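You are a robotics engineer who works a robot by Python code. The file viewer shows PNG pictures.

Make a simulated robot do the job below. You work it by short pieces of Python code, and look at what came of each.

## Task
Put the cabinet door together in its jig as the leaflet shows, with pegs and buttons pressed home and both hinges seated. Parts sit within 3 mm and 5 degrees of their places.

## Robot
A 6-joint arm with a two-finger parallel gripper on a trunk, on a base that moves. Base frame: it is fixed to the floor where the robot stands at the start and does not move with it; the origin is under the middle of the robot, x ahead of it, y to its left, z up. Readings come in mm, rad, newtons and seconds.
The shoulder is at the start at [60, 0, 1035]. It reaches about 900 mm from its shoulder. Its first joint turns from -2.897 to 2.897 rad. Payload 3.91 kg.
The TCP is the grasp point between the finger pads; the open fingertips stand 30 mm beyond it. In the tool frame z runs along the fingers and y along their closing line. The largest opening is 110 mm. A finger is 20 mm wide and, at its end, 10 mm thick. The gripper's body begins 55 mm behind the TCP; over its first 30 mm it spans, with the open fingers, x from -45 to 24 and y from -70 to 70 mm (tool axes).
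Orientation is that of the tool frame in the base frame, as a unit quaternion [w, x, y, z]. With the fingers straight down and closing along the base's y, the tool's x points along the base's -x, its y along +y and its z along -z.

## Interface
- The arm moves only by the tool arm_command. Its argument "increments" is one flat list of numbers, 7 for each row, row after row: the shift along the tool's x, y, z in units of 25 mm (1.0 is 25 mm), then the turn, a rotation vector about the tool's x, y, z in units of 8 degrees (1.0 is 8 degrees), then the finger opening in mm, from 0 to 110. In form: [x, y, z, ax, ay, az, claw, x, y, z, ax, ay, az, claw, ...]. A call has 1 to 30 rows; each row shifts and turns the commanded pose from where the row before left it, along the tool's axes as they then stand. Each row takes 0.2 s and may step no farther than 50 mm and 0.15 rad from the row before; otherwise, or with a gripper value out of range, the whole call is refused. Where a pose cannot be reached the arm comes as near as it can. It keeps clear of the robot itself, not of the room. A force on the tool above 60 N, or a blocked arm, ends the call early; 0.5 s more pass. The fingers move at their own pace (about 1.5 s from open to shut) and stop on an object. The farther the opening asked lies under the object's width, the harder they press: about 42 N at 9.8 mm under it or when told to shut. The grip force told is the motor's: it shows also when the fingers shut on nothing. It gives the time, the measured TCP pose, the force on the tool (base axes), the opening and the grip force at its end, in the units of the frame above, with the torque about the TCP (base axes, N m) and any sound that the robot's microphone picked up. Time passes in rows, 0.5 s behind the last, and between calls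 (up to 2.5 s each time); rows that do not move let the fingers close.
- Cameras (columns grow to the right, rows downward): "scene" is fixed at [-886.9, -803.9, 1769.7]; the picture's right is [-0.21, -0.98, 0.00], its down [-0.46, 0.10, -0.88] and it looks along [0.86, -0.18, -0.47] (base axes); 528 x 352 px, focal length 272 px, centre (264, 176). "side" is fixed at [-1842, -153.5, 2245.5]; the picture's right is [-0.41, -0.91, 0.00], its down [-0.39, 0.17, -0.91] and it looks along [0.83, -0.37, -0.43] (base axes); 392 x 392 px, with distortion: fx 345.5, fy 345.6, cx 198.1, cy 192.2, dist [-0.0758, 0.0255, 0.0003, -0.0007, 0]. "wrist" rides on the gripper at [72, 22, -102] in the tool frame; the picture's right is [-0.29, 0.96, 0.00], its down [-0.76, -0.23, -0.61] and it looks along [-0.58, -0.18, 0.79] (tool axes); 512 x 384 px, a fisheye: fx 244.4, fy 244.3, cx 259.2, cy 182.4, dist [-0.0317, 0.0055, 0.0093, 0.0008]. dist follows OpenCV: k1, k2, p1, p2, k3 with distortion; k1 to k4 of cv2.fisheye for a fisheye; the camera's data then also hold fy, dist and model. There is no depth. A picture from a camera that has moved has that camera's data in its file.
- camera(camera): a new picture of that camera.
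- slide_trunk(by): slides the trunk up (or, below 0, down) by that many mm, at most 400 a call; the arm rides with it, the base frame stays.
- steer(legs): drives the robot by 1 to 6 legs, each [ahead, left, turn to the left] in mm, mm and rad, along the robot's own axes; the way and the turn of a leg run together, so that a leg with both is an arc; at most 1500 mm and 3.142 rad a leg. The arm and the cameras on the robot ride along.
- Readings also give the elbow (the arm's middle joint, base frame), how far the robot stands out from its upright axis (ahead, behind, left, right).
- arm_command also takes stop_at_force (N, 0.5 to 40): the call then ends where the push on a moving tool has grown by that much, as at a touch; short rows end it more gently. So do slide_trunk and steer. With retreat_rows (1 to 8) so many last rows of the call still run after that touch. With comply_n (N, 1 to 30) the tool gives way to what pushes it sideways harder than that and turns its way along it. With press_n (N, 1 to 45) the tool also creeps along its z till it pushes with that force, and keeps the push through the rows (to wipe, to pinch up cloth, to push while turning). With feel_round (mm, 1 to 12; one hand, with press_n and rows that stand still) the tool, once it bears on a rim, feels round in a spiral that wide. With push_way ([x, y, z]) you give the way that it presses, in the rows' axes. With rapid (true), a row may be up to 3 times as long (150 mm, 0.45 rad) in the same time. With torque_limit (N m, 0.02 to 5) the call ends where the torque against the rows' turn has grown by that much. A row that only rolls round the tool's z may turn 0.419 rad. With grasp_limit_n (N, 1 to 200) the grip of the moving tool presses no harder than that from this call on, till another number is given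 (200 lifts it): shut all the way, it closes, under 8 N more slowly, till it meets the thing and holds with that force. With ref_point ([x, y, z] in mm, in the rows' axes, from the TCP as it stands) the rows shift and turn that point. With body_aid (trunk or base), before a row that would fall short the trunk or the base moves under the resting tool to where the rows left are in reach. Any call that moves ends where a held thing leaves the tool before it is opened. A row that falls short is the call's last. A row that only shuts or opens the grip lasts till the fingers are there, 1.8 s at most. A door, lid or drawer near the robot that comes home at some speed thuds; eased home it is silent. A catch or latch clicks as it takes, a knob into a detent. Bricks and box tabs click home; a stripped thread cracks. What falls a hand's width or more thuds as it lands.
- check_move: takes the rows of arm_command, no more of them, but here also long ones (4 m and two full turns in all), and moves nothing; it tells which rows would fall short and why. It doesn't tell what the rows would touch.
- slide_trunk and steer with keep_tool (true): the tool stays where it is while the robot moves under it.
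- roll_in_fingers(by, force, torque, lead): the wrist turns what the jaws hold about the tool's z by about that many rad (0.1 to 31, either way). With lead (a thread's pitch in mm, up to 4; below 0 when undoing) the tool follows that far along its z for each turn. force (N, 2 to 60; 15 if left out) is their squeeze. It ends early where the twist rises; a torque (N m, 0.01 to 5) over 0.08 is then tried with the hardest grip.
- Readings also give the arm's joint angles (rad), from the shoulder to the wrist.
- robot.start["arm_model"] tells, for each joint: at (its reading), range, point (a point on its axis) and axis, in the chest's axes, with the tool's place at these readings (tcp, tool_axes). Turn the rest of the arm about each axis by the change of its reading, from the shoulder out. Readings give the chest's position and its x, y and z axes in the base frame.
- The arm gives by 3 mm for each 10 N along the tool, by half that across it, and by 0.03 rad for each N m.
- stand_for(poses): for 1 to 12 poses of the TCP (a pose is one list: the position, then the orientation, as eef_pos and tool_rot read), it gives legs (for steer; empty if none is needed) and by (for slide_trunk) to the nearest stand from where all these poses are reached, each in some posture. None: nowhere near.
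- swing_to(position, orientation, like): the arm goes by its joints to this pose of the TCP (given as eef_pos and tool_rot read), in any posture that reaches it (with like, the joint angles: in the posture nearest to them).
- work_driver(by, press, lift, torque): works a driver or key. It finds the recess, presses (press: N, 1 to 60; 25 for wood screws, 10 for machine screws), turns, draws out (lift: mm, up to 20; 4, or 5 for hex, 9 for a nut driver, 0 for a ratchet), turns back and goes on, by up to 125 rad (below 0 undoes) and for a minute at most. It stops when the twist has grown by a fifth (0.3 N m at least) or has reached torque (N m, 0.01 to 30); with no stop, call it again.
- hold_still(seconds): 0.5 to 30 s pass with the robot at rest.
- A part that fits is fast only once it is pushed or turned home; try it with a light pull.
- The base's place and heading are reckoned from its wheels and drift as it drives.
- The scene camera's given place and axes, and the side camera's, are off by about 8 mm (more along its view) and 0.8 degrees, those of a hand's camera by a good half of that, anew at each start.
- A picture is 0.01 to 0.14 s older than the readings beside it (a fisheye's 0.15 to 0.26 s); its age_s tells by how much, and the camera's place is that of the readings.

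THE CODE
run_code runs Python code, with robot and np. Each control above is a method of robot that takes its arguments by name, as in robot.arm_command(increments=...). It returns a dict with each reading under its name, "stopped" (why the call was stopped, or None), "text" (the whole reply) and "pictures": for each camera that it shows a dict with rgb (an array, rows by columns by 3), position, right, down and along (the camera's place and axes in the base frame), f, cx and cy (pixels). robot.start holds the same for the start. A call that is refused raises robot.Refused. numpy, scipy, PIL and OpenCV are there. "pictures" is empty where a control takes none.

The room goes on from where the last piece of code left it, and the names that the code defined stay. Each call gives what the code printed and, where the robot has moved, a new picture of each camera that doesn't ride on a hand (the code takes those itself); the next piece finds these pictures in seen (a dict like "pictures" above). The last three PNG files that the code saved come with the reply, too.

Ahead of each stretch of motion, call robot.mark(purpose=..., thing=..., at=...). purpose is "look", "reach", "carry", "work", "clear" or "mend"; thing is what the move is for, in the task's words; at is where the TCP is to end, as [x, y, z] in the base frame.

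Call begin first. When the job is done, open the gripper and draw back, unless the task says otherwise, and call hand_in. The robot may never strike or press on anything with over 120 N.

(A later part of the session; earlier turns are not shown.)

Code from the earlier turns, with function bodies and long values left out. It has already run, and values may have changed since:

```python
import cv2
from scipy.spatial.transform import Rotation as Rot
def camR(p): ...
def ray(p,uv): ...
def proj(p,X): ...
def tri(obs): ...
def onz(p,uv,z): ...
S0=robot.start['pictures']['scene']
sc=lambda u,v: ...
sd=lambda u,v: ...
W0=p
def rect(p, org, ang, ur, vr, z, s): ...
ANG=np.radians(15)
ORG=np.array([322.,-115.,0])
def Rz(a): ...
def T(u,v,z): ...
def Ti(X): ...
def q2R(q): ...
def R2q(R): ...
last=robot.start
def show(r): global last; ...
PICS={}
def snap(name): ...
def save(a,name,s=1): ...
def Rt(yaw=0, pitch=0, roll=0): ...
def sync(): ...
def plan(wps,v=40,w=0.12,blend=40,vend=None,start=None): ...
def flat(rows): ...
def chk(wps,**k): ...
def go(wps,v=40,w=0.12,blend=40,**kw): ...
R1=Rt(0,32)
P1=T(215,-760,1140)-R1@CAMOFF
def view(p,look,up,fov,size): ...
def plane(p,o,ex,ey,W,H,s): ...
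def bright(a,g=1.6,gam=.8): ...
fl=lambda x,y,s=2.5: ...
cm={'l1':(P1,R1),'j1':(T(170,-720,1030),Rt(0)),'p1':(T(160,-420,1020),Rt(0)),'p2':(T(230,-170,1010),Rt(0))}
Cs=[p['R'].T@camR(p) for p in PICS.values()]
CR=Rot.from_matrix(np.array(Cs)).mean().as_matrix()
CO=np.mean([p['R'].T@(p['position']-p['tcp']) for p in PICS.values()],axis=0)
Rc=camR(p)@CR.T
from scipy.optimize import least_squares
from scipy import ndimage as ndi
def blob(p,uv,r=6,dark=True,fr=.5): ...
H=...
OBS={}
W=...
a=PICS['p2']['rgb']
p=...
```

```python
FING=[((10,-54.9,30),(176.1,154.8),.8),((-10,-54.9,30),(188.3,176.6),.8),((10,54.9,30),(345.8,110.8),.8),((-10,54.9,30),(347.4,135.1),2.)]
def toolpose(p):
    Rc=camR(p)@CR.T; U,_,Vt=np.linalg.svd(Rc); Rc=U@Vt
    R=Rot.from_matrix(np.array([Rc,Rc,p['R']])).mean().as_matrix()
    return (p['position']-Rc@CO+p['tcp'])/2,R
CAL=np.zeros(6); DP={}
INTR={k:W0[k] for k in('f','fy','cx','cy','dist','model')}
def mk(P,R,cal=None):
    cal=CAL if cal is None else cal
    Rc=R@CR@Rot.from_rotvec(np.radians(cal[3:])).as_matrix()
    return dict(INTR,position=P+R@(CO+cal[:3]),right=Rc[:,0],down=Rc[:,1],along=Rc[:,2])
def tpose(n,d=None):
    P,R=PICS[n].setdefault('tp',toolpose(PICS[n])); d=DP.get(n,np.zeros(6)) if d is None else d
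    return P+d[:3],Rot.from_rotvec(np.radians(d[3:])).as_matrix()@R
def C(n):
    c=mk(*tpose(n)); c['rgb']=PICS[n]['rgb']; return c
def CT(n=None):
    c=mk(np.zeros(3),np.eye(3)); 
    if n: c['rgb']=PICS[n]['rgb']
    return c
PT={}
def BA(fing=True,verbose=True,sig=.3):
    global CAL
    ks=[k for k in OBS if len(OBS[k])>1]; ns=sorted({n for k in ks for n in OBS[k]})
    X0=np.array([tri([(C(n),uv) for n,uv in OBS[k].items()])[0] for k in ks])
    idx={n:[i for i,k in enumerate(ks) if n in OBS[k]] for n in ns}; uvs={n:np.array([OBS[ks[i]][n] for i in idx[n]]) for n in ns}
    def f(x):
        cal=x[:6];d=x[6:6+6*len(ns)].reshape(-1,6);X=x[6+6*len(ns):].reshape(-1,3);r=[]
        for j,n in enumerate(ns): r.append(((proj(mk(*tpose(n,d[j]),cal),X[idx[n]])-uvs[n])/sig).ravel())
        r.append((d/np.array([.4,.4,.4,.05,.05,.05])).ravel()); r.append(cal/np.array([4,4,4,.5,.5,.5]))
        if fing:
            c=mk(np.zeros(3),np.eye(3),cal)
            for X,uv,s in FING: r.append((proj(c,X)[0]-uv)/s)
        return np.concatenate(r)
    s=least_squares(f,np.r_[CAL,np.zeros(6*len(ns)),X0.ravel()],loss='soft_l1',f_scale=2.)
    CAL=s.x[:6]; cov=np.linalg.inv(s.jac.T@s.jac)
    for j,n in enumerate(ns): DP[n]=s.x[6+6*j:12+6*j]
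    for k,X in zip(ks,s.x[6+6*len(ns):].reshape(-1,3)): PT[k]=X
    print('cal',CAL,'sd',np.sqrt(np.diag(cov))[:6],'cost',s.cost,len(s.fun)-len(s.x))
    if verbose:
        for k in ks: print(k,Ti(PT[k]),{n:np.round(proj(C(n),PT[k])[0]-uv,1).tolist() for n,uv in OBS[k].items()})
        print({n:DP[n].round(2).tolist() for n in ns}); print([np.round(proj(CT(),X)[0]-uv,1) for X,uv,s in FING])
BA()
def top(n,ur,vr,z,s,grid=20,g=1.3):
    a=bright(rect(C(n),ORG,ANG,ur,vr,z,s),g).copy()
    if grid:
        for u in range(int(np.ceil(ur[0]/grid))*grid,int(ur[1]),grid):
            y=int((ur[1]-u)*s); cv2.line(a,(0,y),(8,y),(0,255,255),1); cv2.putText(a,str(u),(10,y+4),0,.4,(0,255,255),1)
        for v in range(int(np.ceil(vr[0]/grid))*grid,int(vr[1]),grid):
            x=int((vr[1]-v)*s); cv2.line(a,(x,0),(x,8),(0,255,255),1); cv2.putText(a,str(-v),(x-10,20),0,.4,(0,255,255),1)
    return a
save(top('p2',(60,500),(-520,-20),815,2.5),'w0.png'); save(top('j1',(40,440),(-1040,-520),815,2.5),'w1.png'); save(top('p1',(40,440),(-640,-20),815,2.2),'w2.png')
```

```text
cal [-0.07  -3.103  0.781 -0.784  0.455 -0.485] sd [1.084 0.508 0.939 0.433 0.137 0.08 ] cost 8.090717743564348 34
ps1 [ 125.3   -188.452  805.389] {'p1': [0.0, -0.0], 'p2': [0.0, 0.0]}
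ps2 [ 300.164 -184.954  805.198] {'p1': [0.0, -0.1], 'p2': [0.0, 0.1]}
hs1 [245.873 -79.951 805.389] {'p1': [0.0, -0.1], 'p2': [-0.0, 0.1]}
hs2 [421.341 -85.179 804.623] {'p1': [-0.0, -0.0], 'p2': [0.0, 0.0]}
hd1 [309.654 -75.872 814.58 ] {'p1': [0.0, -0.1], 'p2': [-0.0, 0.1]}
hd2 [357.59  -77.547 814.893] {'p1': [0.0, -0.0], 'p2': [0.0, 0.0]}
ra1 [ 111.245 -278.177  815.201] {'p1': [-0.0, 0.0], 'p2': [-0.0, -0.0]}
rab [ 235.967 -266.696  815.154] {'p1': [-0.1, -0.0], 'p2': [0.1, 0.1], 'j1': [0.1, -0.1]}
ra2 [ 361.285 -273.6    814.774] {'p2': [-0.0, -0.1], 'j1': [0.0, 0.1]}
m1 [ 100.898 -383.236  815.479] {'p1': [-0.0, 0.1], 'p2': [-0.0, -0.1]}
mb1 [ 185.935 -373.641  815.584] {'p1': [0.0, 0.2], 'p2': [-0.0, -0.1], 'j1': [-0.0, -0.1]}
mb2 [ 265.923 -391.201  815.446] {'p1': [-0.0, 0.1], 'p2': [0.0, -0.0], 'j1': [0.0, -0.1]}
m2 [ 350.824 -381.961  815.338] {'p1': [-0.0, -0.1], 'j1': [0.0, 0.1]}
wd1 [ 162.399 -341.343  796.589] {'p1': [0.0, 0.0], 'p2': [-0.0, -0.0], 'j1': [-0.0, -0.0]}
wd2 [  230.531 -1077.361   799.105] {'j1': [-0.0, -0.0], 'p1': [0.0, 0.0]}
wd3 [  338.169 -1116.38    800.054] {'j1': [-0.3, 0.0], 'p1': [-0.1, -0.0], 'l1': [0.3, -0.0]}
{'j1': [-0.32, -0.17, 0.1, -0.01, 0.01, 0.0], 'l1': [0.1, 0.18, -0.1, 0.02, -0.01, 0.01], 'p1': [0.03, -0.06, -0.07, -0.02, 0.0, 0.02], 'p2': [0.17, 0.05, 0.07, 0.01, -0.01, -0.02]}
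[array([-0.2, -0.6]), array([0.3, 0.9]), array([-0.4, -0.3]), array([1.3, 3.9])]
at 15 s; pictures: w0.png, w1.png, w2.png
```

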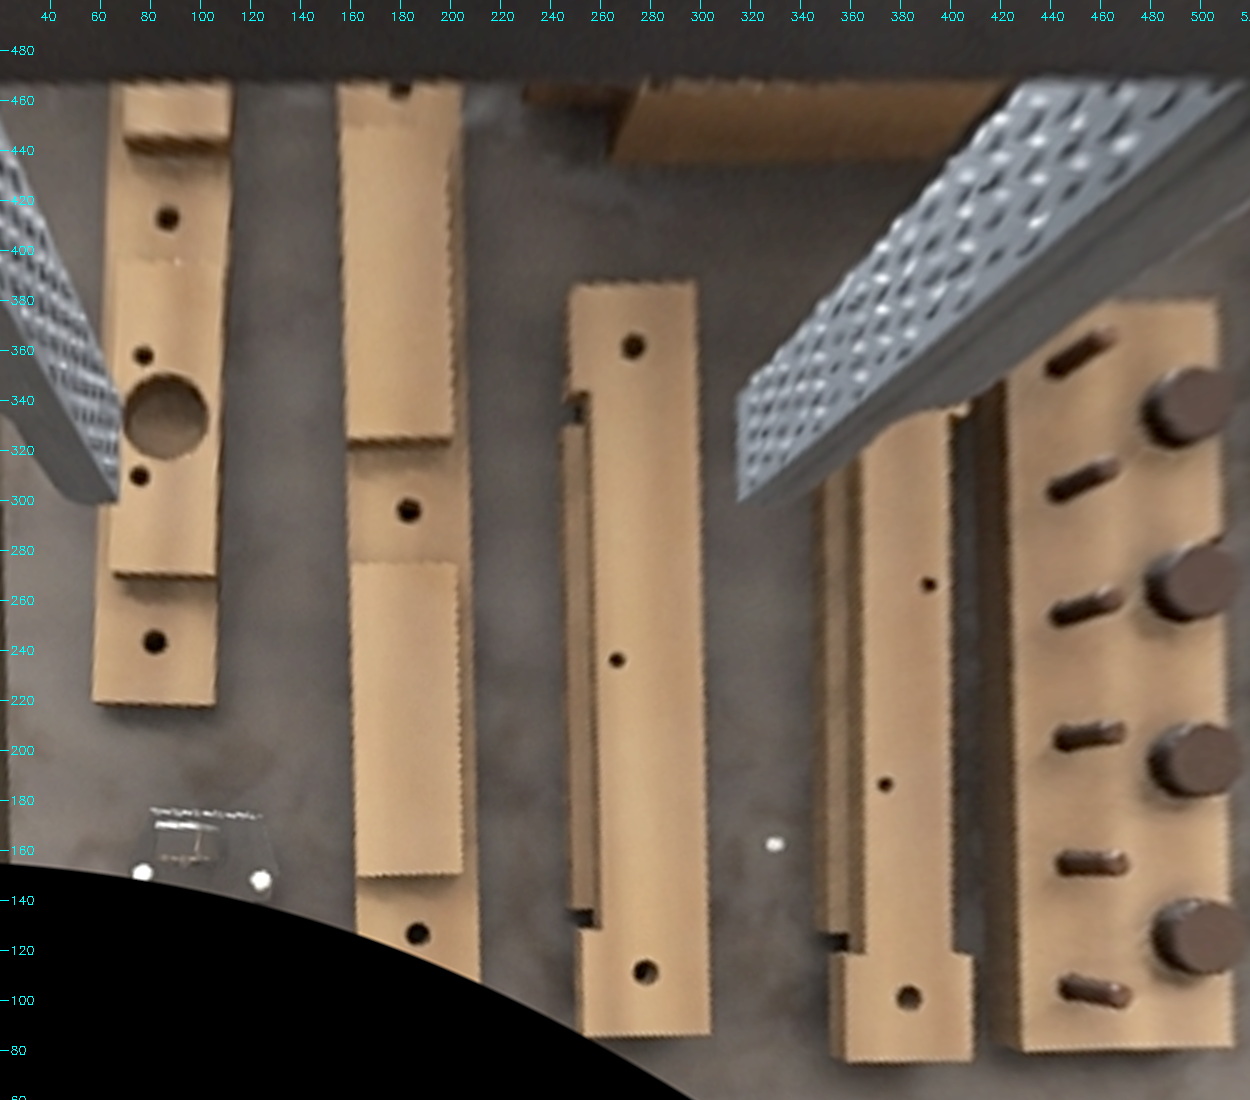

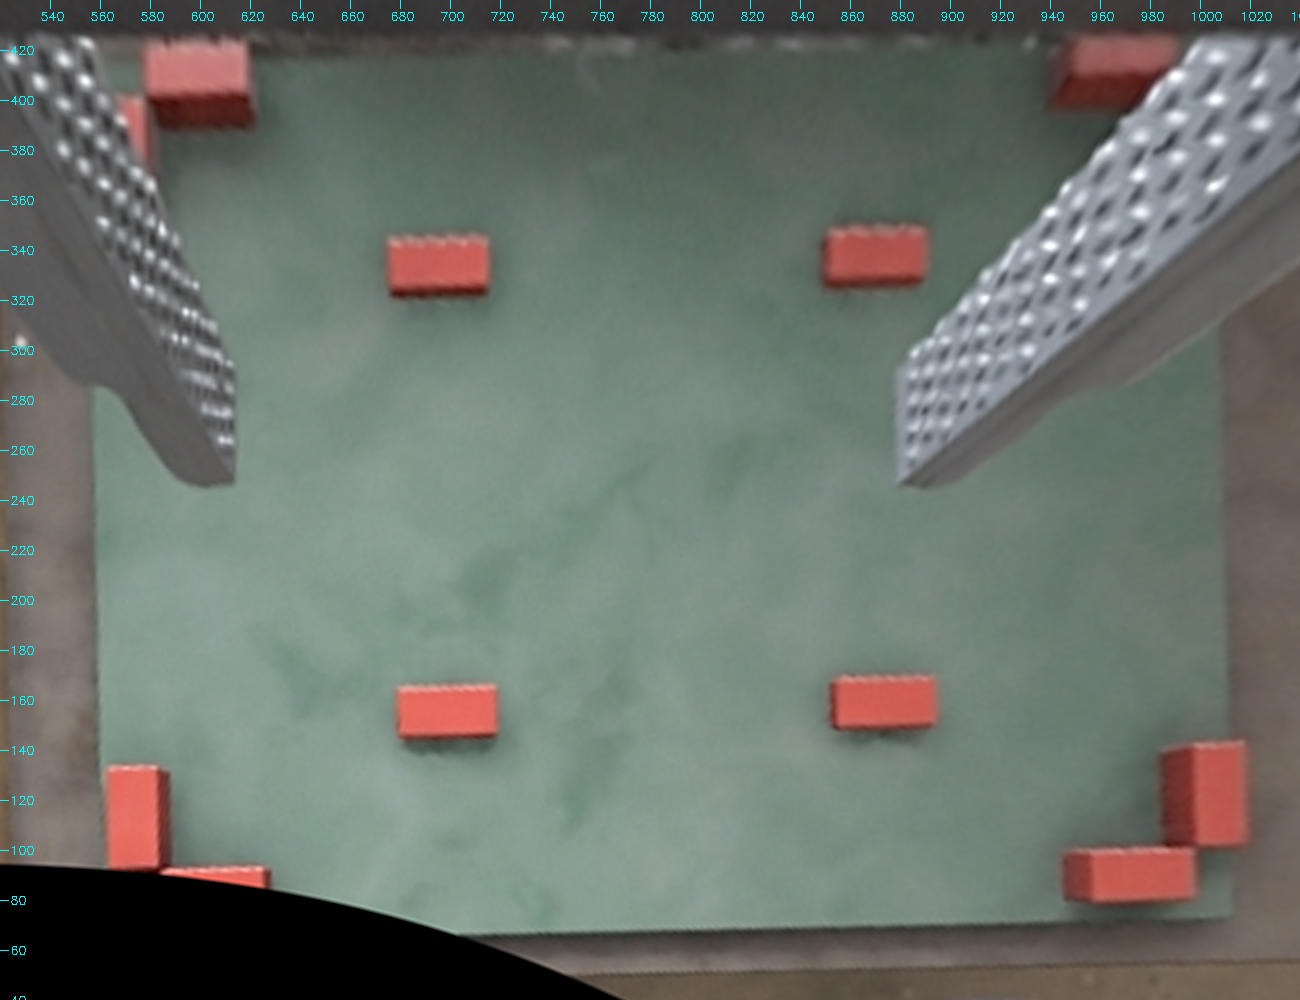

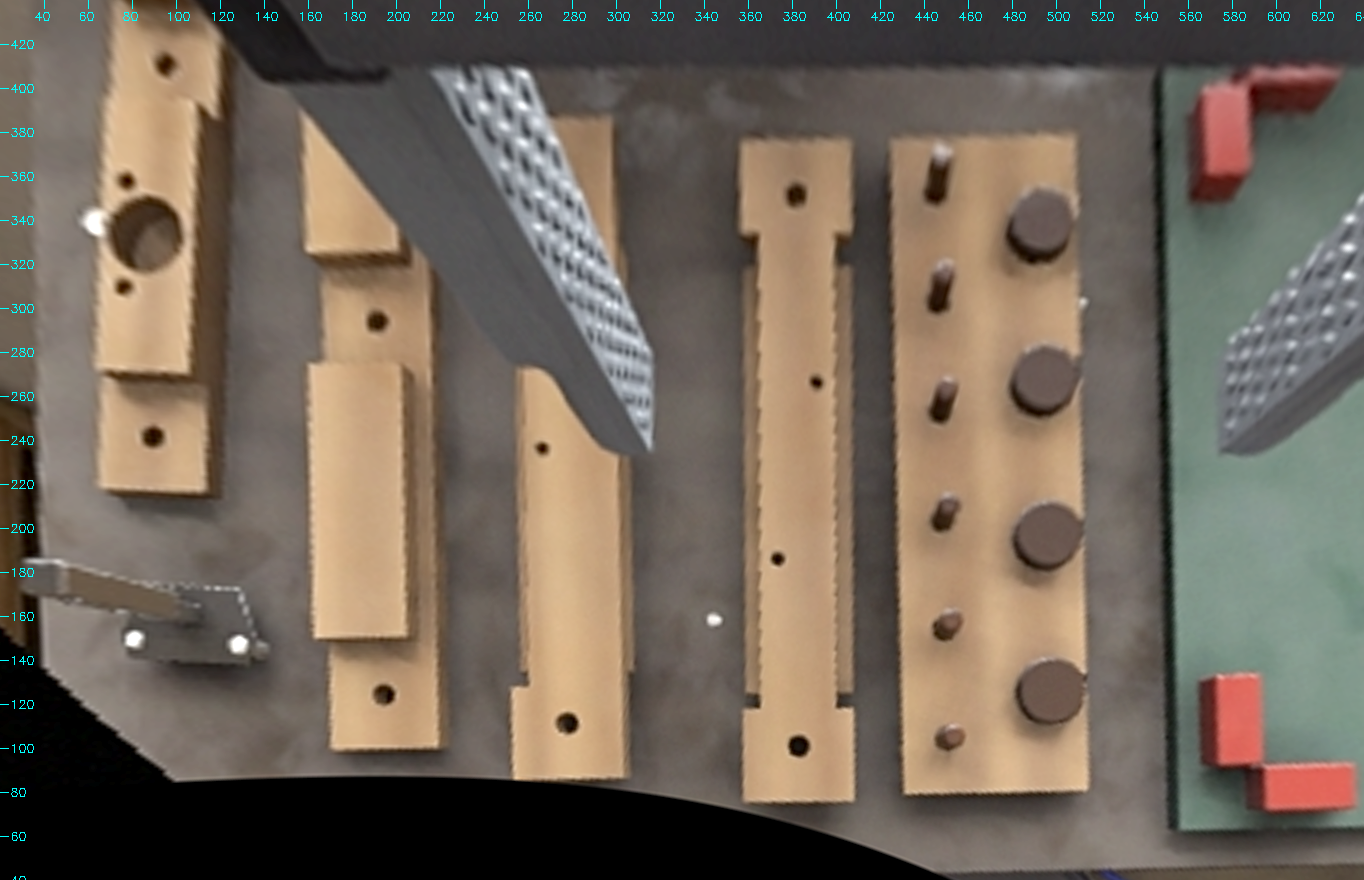

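```python
from scipy.spatial import ConvexHull
# gripper mask (open fingers), in picture coordinates
GM=np.zeros((384,512),np.uint8)
poly=[(1280,330),(1000,360),(940,480),(905,510),(860,580),(835,578),(803,520),(850,372),(330,485),(415,620),(422,690),(385,695),(325,648),(295,642),(200,520),(155,470),(150,380),(0,330),(0,0),(1280,0)]
poly=[(1100,0),(1095,100),(1050,240),(1010,362),(985,372),(925,505),(905,510),(860,580),(835,578),(803,520),(850,375),(335,483),(415,620),(422,690),(385,695),(325,648),(295,642),(200,520),(155,470),(150,380),(50,160),(70,0)]
cv2.fillPoly(GM,[np.array([fl(*q) for q in poly]).round().astype(np.int32)],1)
yy,xx=np.mgrid[:384,:512]; VIG=np.hypot(xx-259.2,yy-182.4)>262; GM[VIG]=1
def samp(img,uv): return ndi.map_coordinates(img,[uv[...,1],uv[...,0]],order=1,mode='nearest')
def edges(c,segs,img,rng=3,step=2.,pol=0,mask=GM,thr=4,trim=2.):
    # segs: list of (A,B); returns seg index, t, image point, normal
    out=[]
    for i,(A,B) in enumerate(segs):
        a,b=proj(c,[A,B]); L=np.linalg.norm(b-a)
        if L<2*trim+1 or L>900: continue
        t=np.linspace(trim/L,1-trim/L,max(2,int(L/step)))
        X=A+(B-A)*t[:,None]; uv=proj(c,X); d=proj(c,X+(B-A)*1e-3)-uv; d/=np.linalg.norm(d,axis=1,keepdims=True); nn=np.c_[-d[:,1],d[:,0]]
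        s=np.arange(-rng-1,rng+1.01,.25); Q=uv[:,None]+s[None,:,None]*nn[:,None]
        I=(samp(img,Q)*2+samp(img,Q+d[:,None])+samp(img,Q-d[:,None]))/4
        g=ndi.gaussian_filter1d(I,2.4,axis=1,order=1)*4; pl=pol[i] if hasattr(pol,'__len__') else pol
        g=np.abs(g) if pl==0 else g*pl
        ok=(samp(mask.astype(float),Q).max(1)<.01)&(Q[...,0].min(1)>1)&(Q[...,0].max(1)<510)&(Q[...,1].min(1)>1)&(Q[...,1].max(1)<382)
        for j in np.where(ok)[0]:
            k=4+np.argmax(g[j,4:-4])
            if g[j,k]<thr or g[j,k]<g[j,k-1] or g[j,k]<g[j,k+1]: continue
            den=g[j,k-1]-2*g[j,k]+g[j,k+1]; o=s[k]+(.125*(g[j,k-1]-g[j,k+1])/den if den<0 else 0)
            out.append((i,t[j],*(uv[j]+o*nn[j]),*nn[j]))
    return np.array(out).reshape(-1,6)
def eres(c,segs,E):
    S=np.array(segs); i=E[:,0].astype(int); X=S[i,0]+(S[i,1]-S[i,0])*E[:,1:2]
    return ((proj(c,X)-E[:,2:4])*E[:,4:6]).sum(1)
def corners(cu,cv,lu,lv,z0,z1,F):
    return np.array([F(cu+a*lu/2,cv+b*lv/2,z) for z in(z0,z1) for a,b in((-1,-1),(1,-1),(1,1),(-1,1))])
def frame(u,v,th): 
    o=T(u,v,0);R=Rz(ANG+np.radians(th)); return lambda a,b,z:o+R@np.array([a,b,z],float)
def jigboxes(x):
    u,v,th,z0,h1,h2,a,b,c,t1,t2,l1,l2,s2,ea,eb=x;F=frame(u,v,th);B=[]
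    for su in(-1,1):
        for sv in(-1,1):
            B.append(corners(su*(b+t1/2),sv*(ea-l1/2),t1,l1,z0,z0+h1,F))
            B.append(corners(su*(eb-l1/2),sv*(a+t1/2),l1,t1,z0,z0+h1,F))
            B.append(corners(su*(c-t2/2),sv*s2,t2,l2,z0,z0+h2,F))
    return B
def red(n): 
    a=PICS[n]['rgb'].astype(float); return (a[...,0]-a[...,1])/(a[...,0]+a[...,1]+20)*200
x=np.array([247,-784,1.1,803,20,10,201,151,99,20,20,40,40,87.5,200,150.])
views=['j1','p1','a1','l1','p2']
for it,rng in enumerate((5,4,3,2,1.5)):
    B=jigboxes(x);D=[]
    for n in views:
        c=C(n);ids=[]
        for bi,b in enumerate(B):
            h=ConvexHull(proj(c,b)).vertices
            ids+=[(bi,h[k],h[(k+1)%len(h)]) for k in range(len(h))]
        E=edges(c,[(B[b][i],B[b][j]) for b,i,j in ids],red(n),rng,1.5,pol=1,thr=12,trim=1.5); D.append((c,ids,E))
    def f(x):
        B=jigboxes(x); return np.concatenate([eres(c,[(B[b][i],B[b][j]) for b,i,j in ids],E) for c,ids,E in D])
    s=least_squares(f,x,loss='cauchy',f_scale=.5); x=s.x
print(dict(zip('u,v,th,z0,h1,h2,a,b,c,t1,t2,l1,l2,s2,ea,eb'.split(','),x.round(2))),np.median(abs(s.fun)),len(s.fun))
JX=x.copy()
def overlay(c,segs,s=3,col=(0,255,255),g=1.2,flip=True,box=None):
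    a=cv2.resize(bright(c['rgb'],g),None,fx=s,fy=s,interpolation=cv2.INTER_CUBIC)
    for A,B_ in segs:
        t=np.linspace(0,1,12)[:,None]; uv=(proj(c,A+(B_-A)*t)+.5)*s-.5
        if np.abs(uv).max()<1e4: cv2.polylines(a,[(uv*16).astype(np.int32)],False,col,1,cv2.LINE_AA,4)
    if box: a=a[box[1]*s:box[3]*s,box[0]*s:box[2]*s]
    return a[::-1,::-1].copy() if flip else a
BE=[(0,1),(1,2),(2,3),(3,0),(4,5),(5,6),(6,7),(7,4),(0,4),(1,5),(2,6),(3,7)]
sg=[(b[i],b[j]) for b in jigboxes(x) for i,j in BE]
save(overlay(C('j1'),sg,4,box=(40,0,400,260)),'w0.png'); save(overlay(C('p1'),sg,5,box=(0,40,260,280)),'w1.png'); save(overlay(C('a1'),sg,4,box=(120,50,440,220)),'w2.png')
```

```text
{'u': np.float64(245.59), 'v': np.float64(-784.83), 'th': np.float64(1.11), 'z0': np.float64(811.56), 'h1': np.float64(15.24), 'h2': np.float64(4.81), 'a': np.float64(200.78), 'b': np.float64(150.58), 'c': np.float64(99.39), 't1': np.float64(19.35), 't2': np.float64(19.57), 'l1': np.float64(39.42), 'l2': np.float64(40.37), 's2': np.float64(87.59), 'ea': np.float64(200.19), 'eb': np.float64(149.48)} 0.28974568893343033 1185
at 15 s; pictures: w0.png, w1.png, w2.png
```

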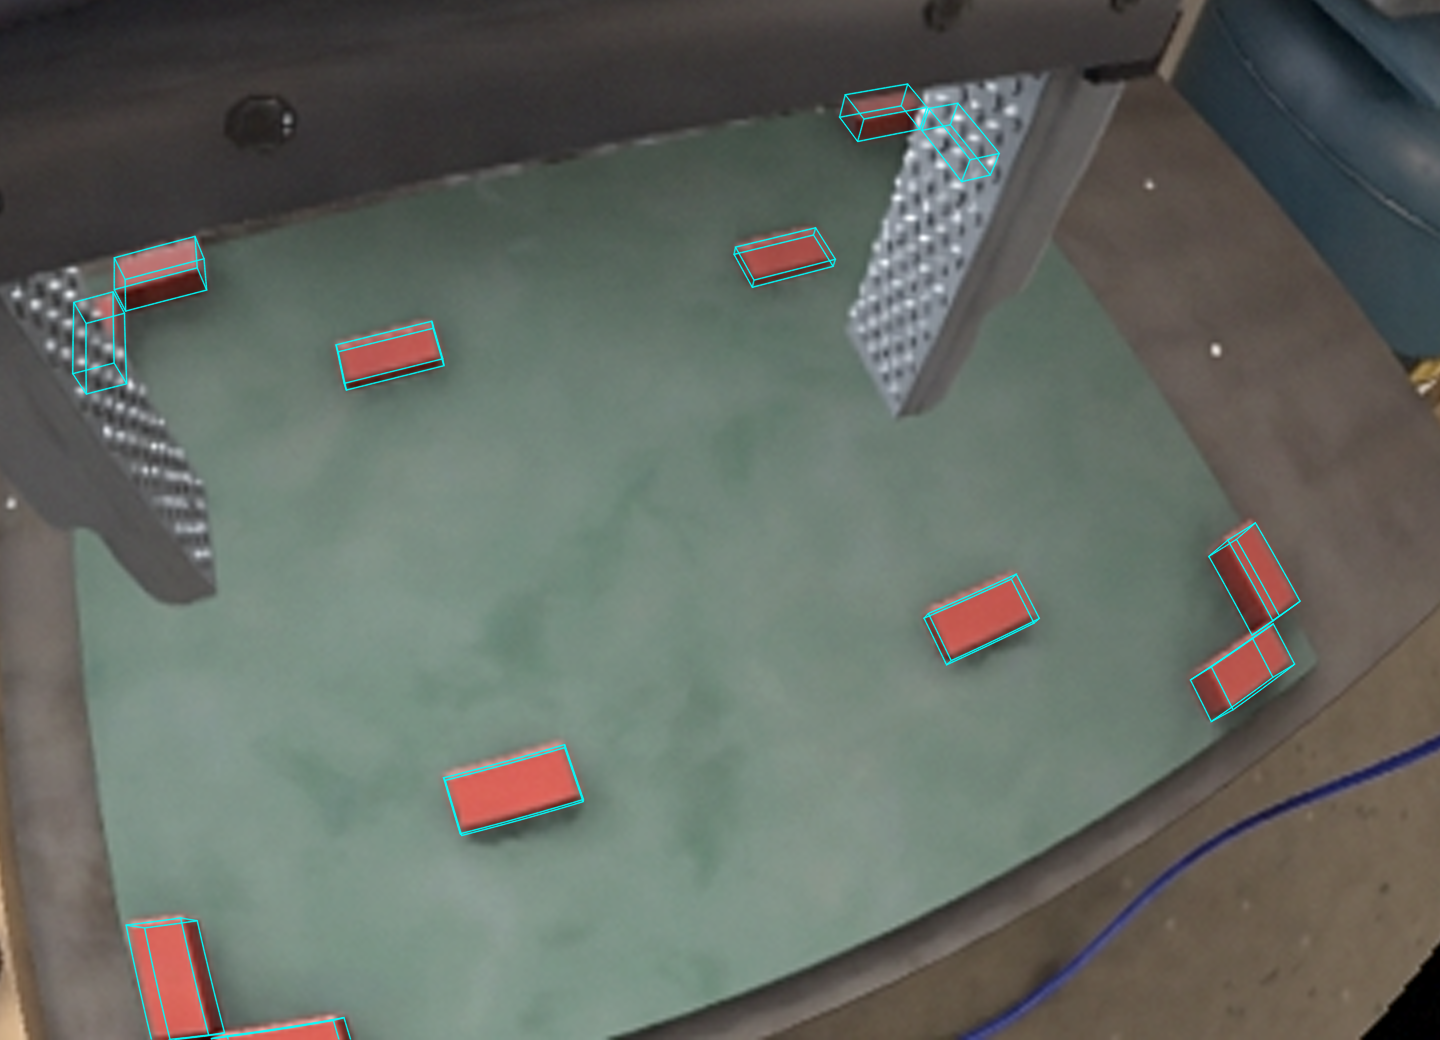

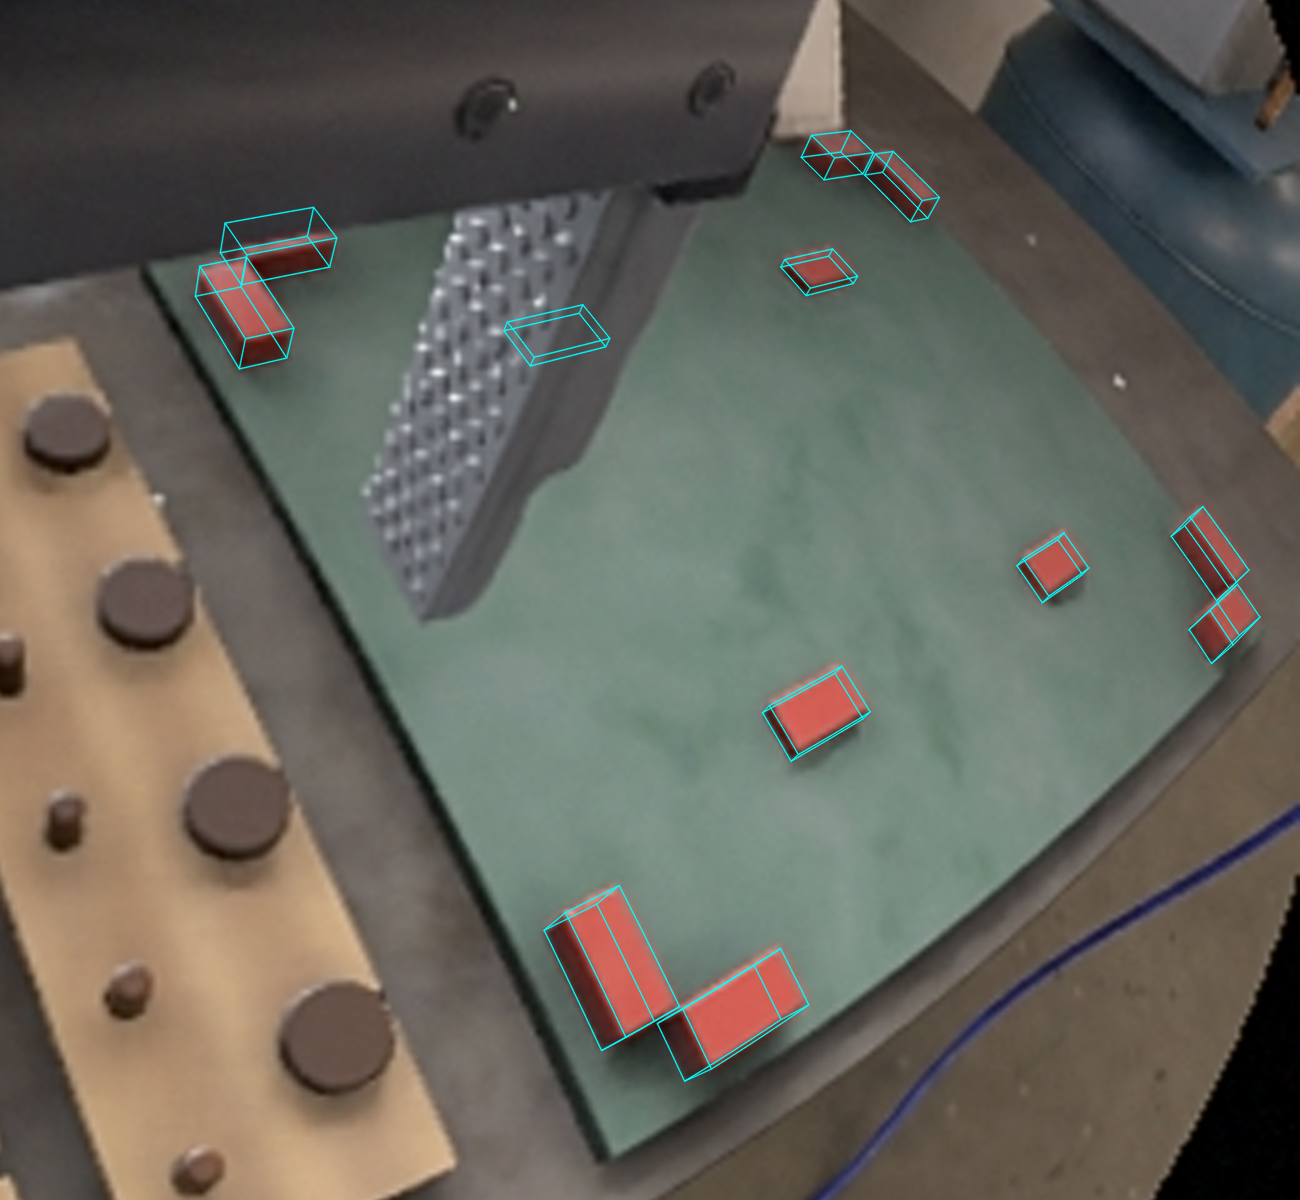

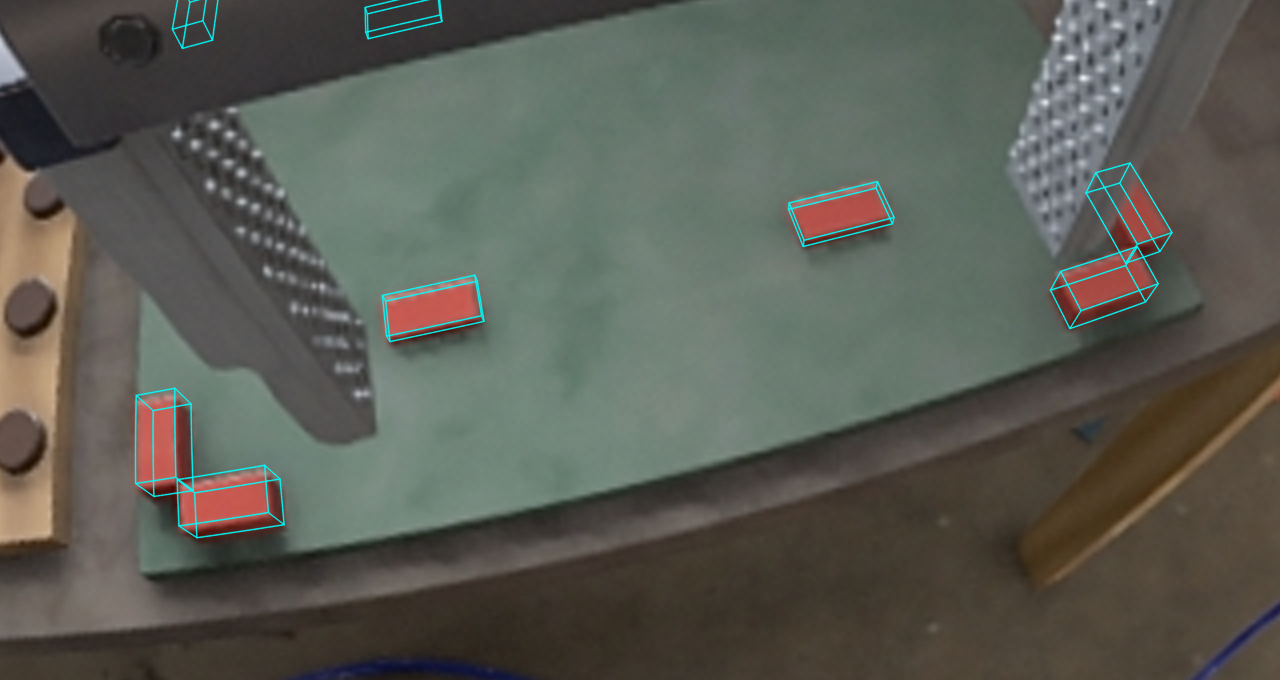

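```python
save(top('l1',(400,680),(-660,-340),815.2,4,g=2),'w0.png')
c=C('l1'); save(bright(c['rgb'][0:130,370:512][::-1,::-1].copy(),2),'w1.png',8)
c=C('j1'); save(bright(c['rgb'][130:270,420:512][::-1,::-1].copy(),1.5),'w2.png',8)
```

```text
at 15 s; pictures: w0.png, w1.png, w2.png
```

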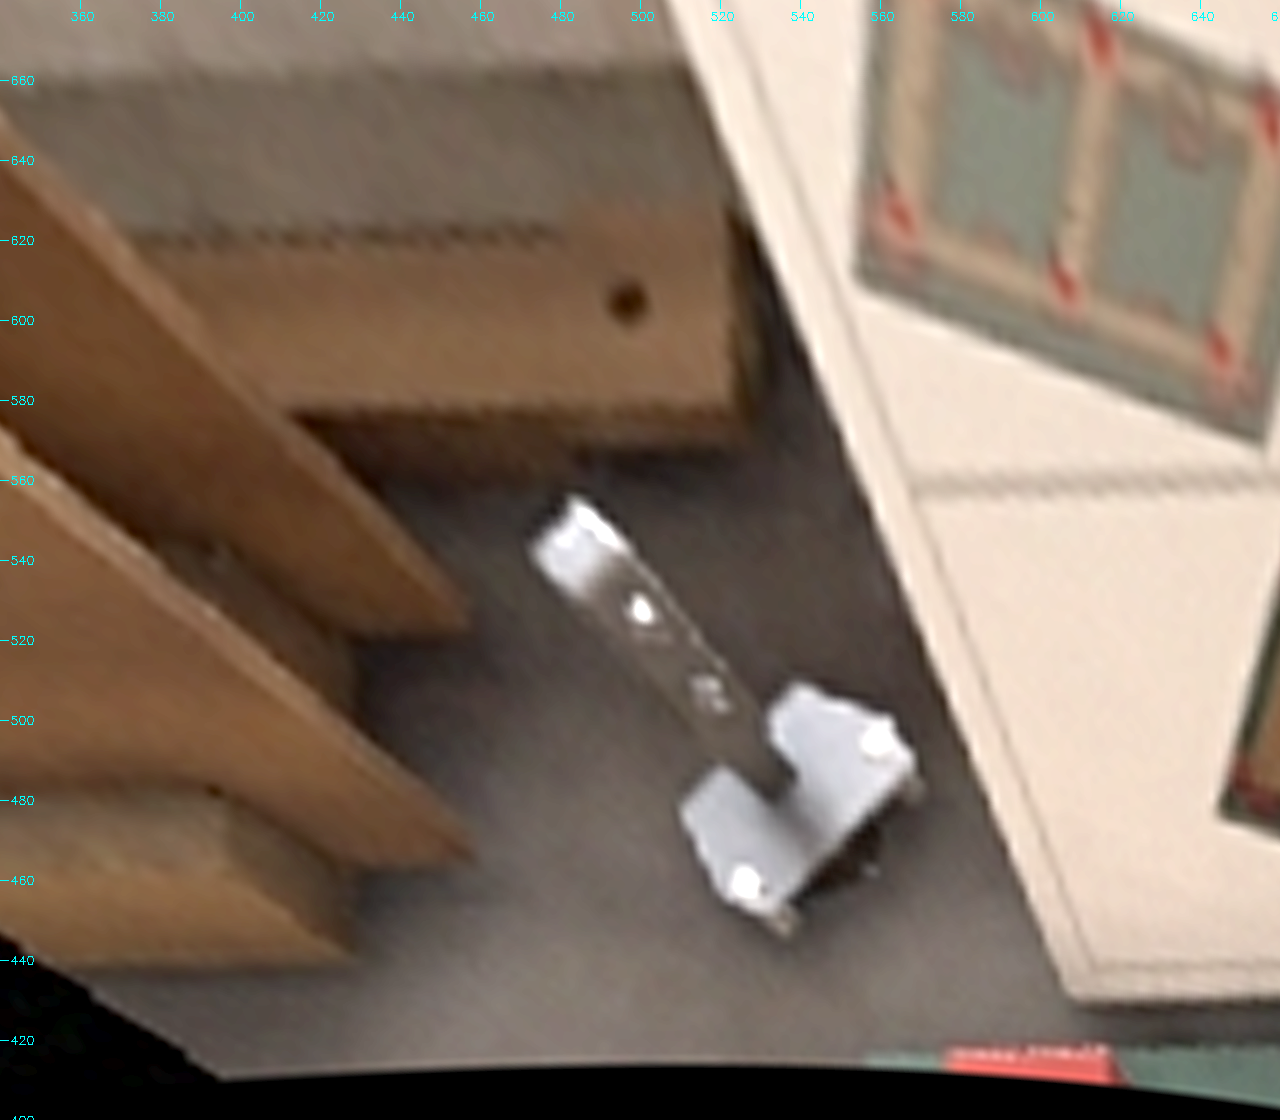

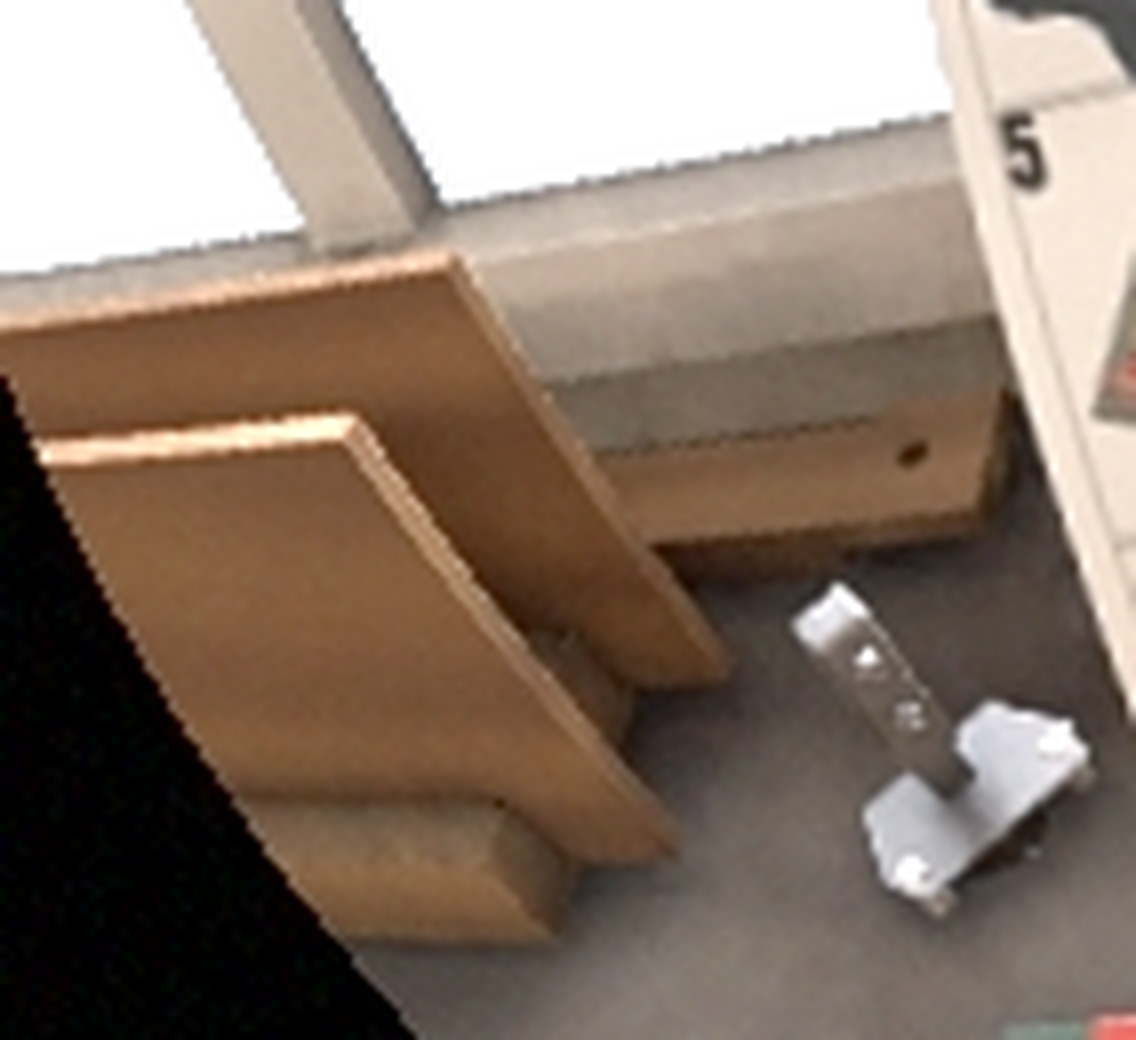

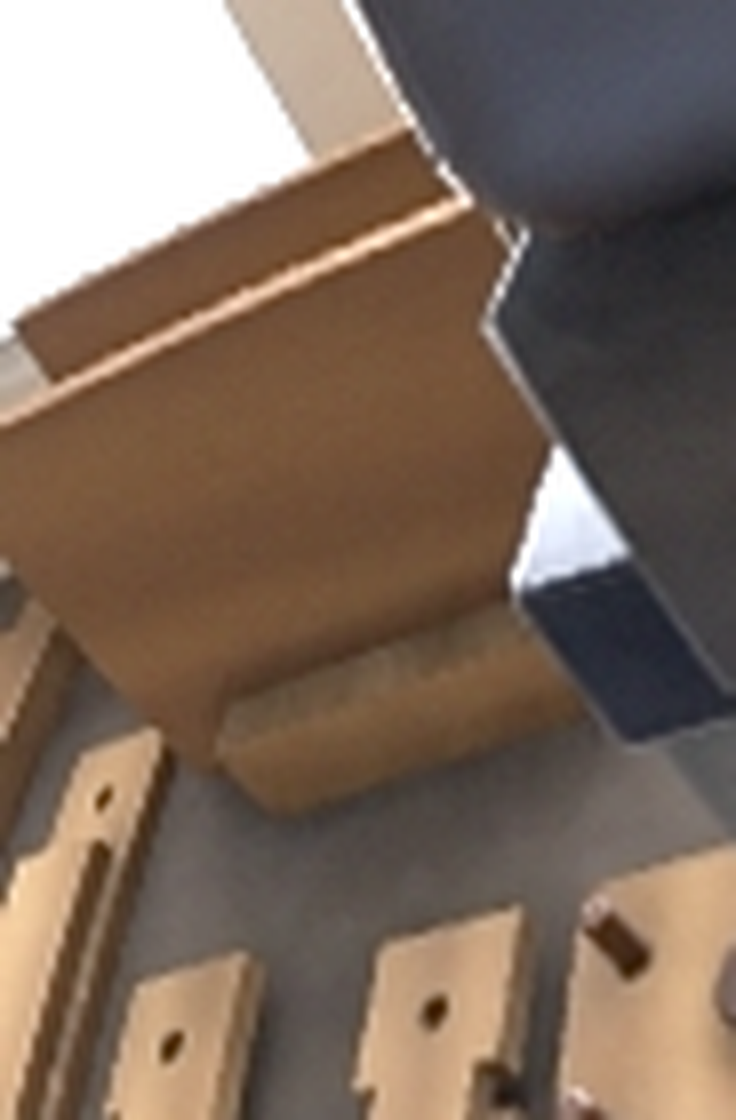

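```python
cl=lambda x,y:(511-((x+.5)/8-.5),129-((y+.5)/8-.5)); cj=lambda x,y:(511-((x+.5)/8-.5),269-((y+.5)/8-.5))
def onu(c,uv,u):
    d=ray(c,uv)[0]@Rz(ANG);o=Ti(c['position']);return o+d*(u-o[0])/d[0]
c=C('l1')
b1=Ti(onz(c,cl(672,855),795.2))[0]; b2=Ti(onz(c,cl(725,680),795.2))[0]; print('panel bottoms',b1,b2)
print('tops',onu(c,cl(345,437),b1[0]),onu(c,cl(452,268),b2[0]))
print('rack',Ti(onz(c,cl(553,938),795.2)),onu(c,cl(490,868),Ti(onz(c,cl(553,938),795.2))[0,0]))
print('rail hole',Ti(onz(c,cl(912,453),815.2)))
c=C('j1'); print('left',Ti(onz(c,cj(207,772),795.2)),Ti(onz(c,cj(280,815),795.2)),onu(c,cj(15,325),b2[0]),onu(c,cj(0,430),b1[0]),onu(c,cj(470,207),b1[0]))
print('window mullion foot',tri([(C('l1'),cl(415,235)),(C('j1'),cj(380,160))]))
AM=robot.start['arm_model']
def fk(q):
    M=np.eye(4);pts=[]
    for i in range(7):
        pts.append((M@np.r_[AM['point'][i],1])[:3])
        ax=np.array(AM['axis'][i])
        if np.linalg.norm(ax)<.5: continue
        R=Rot.from_rotvec(ax/np.linalg.norm(ax)*(q[i]-AM['at'][i])).as_matrix();p=np.array(AM['point'][i])
        A=np.eye(4);A[:3,:3]=R;A[:3,3]=p-R@p;M=M@A
    return (M@np.r_[AM['tcp'],1])[:3],M[:3,:3]@np.array(AM['tool_axes']).T,np.array(pts)
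for e in (0.035,0.2,0.4,.6,2.4,2.65):
    _,_,pts=fk([0,0.5,0,e,0,0,0]); print(e,np.linalg.norm(pts[5]-pts[1]))
for name,(u,v,z,yaw) in {'hstile':(421,-85,827,0),'rail3':(603,-372,827,90),'rail3b':(603,-372,827,-90),'peg':(103,-450,850,0),'pegJ':(121,-610,860,0),'pegFR':(374,-957,850,0)}.items():
    r=robot.stand_for(poses=[list(T(u,v,z))+R2q(Rt(yaw))]); print(name,r['text'])
```

```text
panel bottoms [ 480.957 -437.929  795.2  ] [ 541.448 -437.797  795.2  ]
tops [ 480.957 -440.35   937.032] [ 541.448 -441.134  936.889]
rack [[ 454.355 -406.886  795.2  ]] [ 454.355 -409.053  824.288]
rail hole [[ 604.59  -496.753  815.2  ]]
left [[ 481.157 -224.698  795.2  ]] [[ 452.356 -271.895  795.2  ]] [ 541.448 -222.52   935.145] [ 480.957 -256.626  935.877] [ 480.957 -439.323  938.998]
window mullion foot (array([1082.42 , -173.6  ,  847.369]), [array([1.6, 1.6]), array([-1.5, -1.3])])
0.035 698.9100539161973
0.2 690.577848677229
0.4 674.1987142481627
0.6 651.0957187180369
2.4 199.37653105735308
2.65 115.29192868971181
hstile legs: [[150.0, 75.0, 0.0]]
by: 100.0
rail3 legs: [[225.0, 75.0, 0.0]]
by: 100.0
rail3b legs: [[225.0, 75.0, 0.0]]
by: 100.0
peg legs: []
by: 0.0
pegJ legs: []
by: 0.0
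pegFR legs: [[150.0, -75.0, 0.0]]
by: 100.0
at 15 s; pictures: scene, side
```

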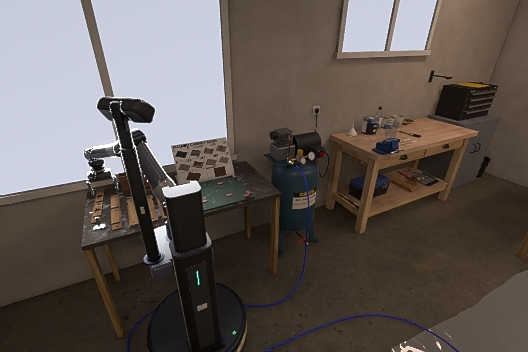

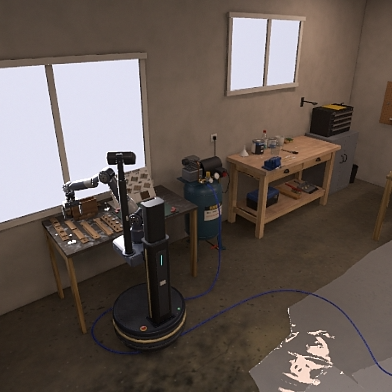

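```python
def chk1(wps):
    rows,_=plan(wps,v=90,w=.3); r=robot.check_move(increments=flat(rows)); return len(rows),r['text']
for dz in (0,-100):
  for du,dv in ((160,50),(190,50),(220,50),(250,50),(180,-110),(210,-110),(180,-280),(150,150)):
    for yaw in (0,90):
        print(dz,du,dv,yaw,chk1([(T(200,-500+dv,950),Rt(yaw)),(T(-168+du,-500+dv,845+dz),None)])[1][:150])
save(bright(np.vstack([W0['rgb'][0:40,200:512],PICS['a1']['rgb'][0:40,200:512],PICS['p1']['rgb'][0:40,0:312]])),'w0.png',4)
```

```text
0 160 50 0 every row is in reach
0 160 50 90 would fall short: row 9, 10 (row 9: the arm would meet the robot's body; short by 11.0 mm and 0.0 rad; the last pose is in reach with the trunk moved 
0 190 50 0 every row is in reach
0 190 50 90 would fall short: row 10 (row 10: the arm would meet the robot's body; short by 7.0 mm and 0.0 rad; the last pose is in reach with the trunk moved by 
0 220 50 0 every row is in reach
0 220 50 90 every row is in reach
0 250 50 0 every row is in reach
0 250 50 90 every row is in reach
0 180 -110 0 every row is in reach
0 180 -110 90 would fall short: row 10 (row 10: the arm would meet the robot's body; short by 23.0 mm and 0.0 rad; the last pose is in reach with the trunk moved by
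0 210 -110 0 every row is in reach
0 210 -110 90 every row is in reach
0 180 -280 0 every row is in reach
0 180 -280 90 every row is in reach
0 150 150 0 every row is in reach
0 150 150 90 would fall short: row 9, 10 (row 9: the arm would meet the robot's body; short by 18.0 mm and 0.0 rad; the last pose is in reach with the trunk moved 
-100 160 50 0 would fall short: row 8, 9 (row 8: the arm would meet the robot's body; short by 5.0 mm and 0.0 rad; the last pose is in reach with the trunk moved by
-100 160 50 90 would fall short: row 10, 11 (row 10: the arm would meet the robot's body; short by 24.0 mm and 0.0 rad; the last pose is in reach with the trunk move
-100 190 50 0 would fall short: row 9 (row 9: the arm would meet the robot's body; short by 27.0 mm and 0.0 rad; the last pose is in reach with the trunk moved by -
-100 190 50 90 would fall short: row 11 (row 11: the arm would meet the robot's body; short by 7.0 mm and 0.0 rad; the last pose is in reach with the trunk moved by 
-100 220 50 0 every row is in reach
-100 220 50 90 every row is in reach
-100 250 50 0 every row is in reach
-100 250 50 90 every row is in reach
-100 180 -110 0 would fall short: row 10 (row 10: the arm would meet the robot's body; short by 29.0 mm and 0.0 rad; the last pose is in reach with the trunk moved by
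-100 180 -110 90 would fall short: row 11 (row 11: the arm would meet the robot's body; short by 30.0 mm and 0.0 rad; the last pose is in reach with the trunk moved by
-100 210 -110 0 would fall short: row 10 (row 10: the arm would meet the robot's body; short by 16.0 mm and 0.0 rad; the last pose is in reach with the trunk moved by
-100 210 -110 90 every row is in reach
-100 180 -280 0 every row is in reach
-100 180 -280 90 every row is in reach
-100 150 150 0 would fall short: row 7, 8 (row 7: the arm would meet the robot's body; short by 8.0 mm and 0.0 rad; the last pose is in reach with the trunk moved by
-100 150 150 90 would fall short: row 10, 11 (row 10: the arm would meet the robot's body; short by 32.0 mm and 0.0 rad; the last pose is in reach with the trunk move
at 15 s; pictures: scene, side, w0.png
```

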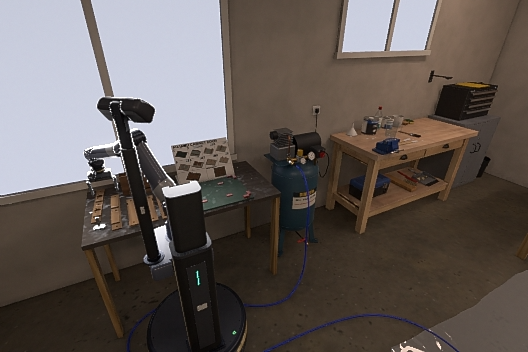

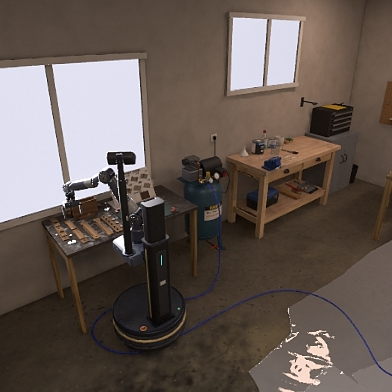

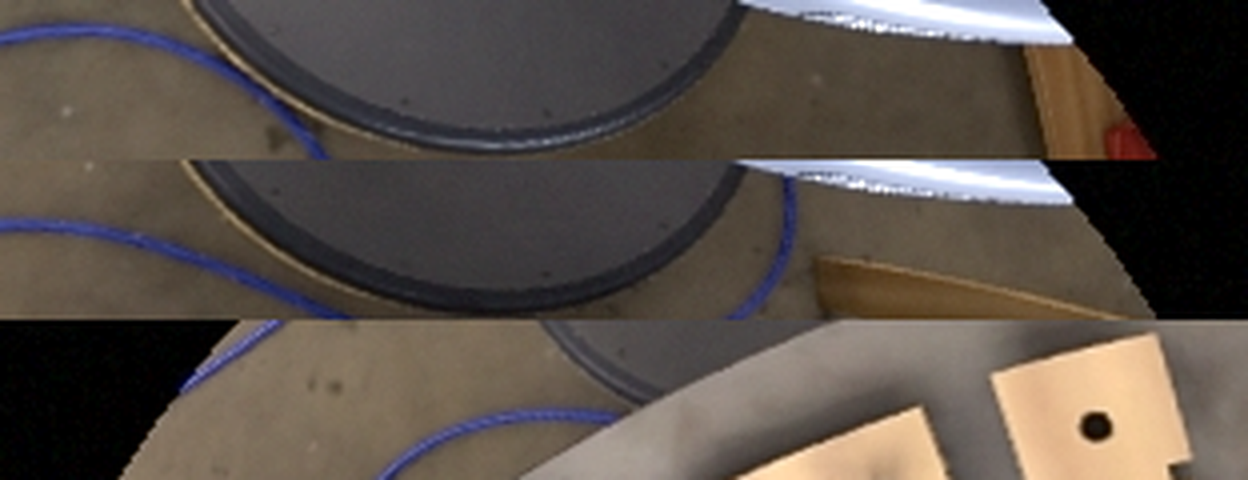

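```python
c=C('a1'); ch=np.array([231.2,-657,0]); 
for z in (850,865,880): print(z,((onz(c,[(385,1),(410,6),(440,9.5),(466,10.5)],z)-ch)@Rz(0.286)).round(0).tolist())
c=C('j1'); print('table edge',Ti(onz(c,[fl(790,950),fl(1000,835),fl(1220,645)],795.2)))
c=C('p1'); print('table edge',Ti(onz(c,[fl(790,955),fl(1000,850),fl(65,800),fl(120,490)],795.2)))
print('wall foot',Ti(onz(C('p2'),[fl(140,733),fl(335,700)],0)))
# scene camera: refine its pose from known points, then the chest
K3=[T(*x) for x in [(481,-224,936),(481,-439,937),(541.4,-223,936),(541.4,-440,937)]]
print(proj(S0,K3)); 
print(onz(S0,[(55,269.5),(33,269.5),(22,327),(59.5,281)],865))
save(bright(S0['rgb'][240:352,0:110],1.5),'w0.png',8)
```

```text
850 [[165.0, -106.0, 850.0], [172.0, -69.0, 850.0], [177.0, -15.0, 850.0], [176.0, 39.0, 850.0]]
865 [[165.0, -115.0, 865.0], [172.0, -78.0, 865.0], [176.0, -28.0, 865.0], [176.0, 23.0, 865.0]]
880 [[165.0, -123.0, 880.0], [172.0, -88.0, 880.0], [176.0, -41.0, 880.0], [175.0, 8.0, 880.0]]
table edge [[   44.861  -768.772   795.2  ]
 [   48.853  -912.14    795.2  ]
 [   58.073 -1215.982   795.2  ]]
table edge [[  35.803 -465.504  795.2  ]
 [  34.03  -601.973  795.2  ]
 [ 193.908  -13.043  795.2  ]
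 [ 488.499   -9.767  795.2  ]]
wall foot [[665.529 889.504   0.   ]
 [674.302 333.866   0.   ]]
[[120.378 175.254]
 [154.921 168.492]
 [119.891 171.526]
 [153.903 165.041]]
[[ 121.202  -97.79   865.   ]
 [ 140.598   -5.282  865.   ]
 [-142.817 -103.814  865.   ]
 [  49.353 -143.745  865.   ]]
at 15 s; pictures: w0.png
```

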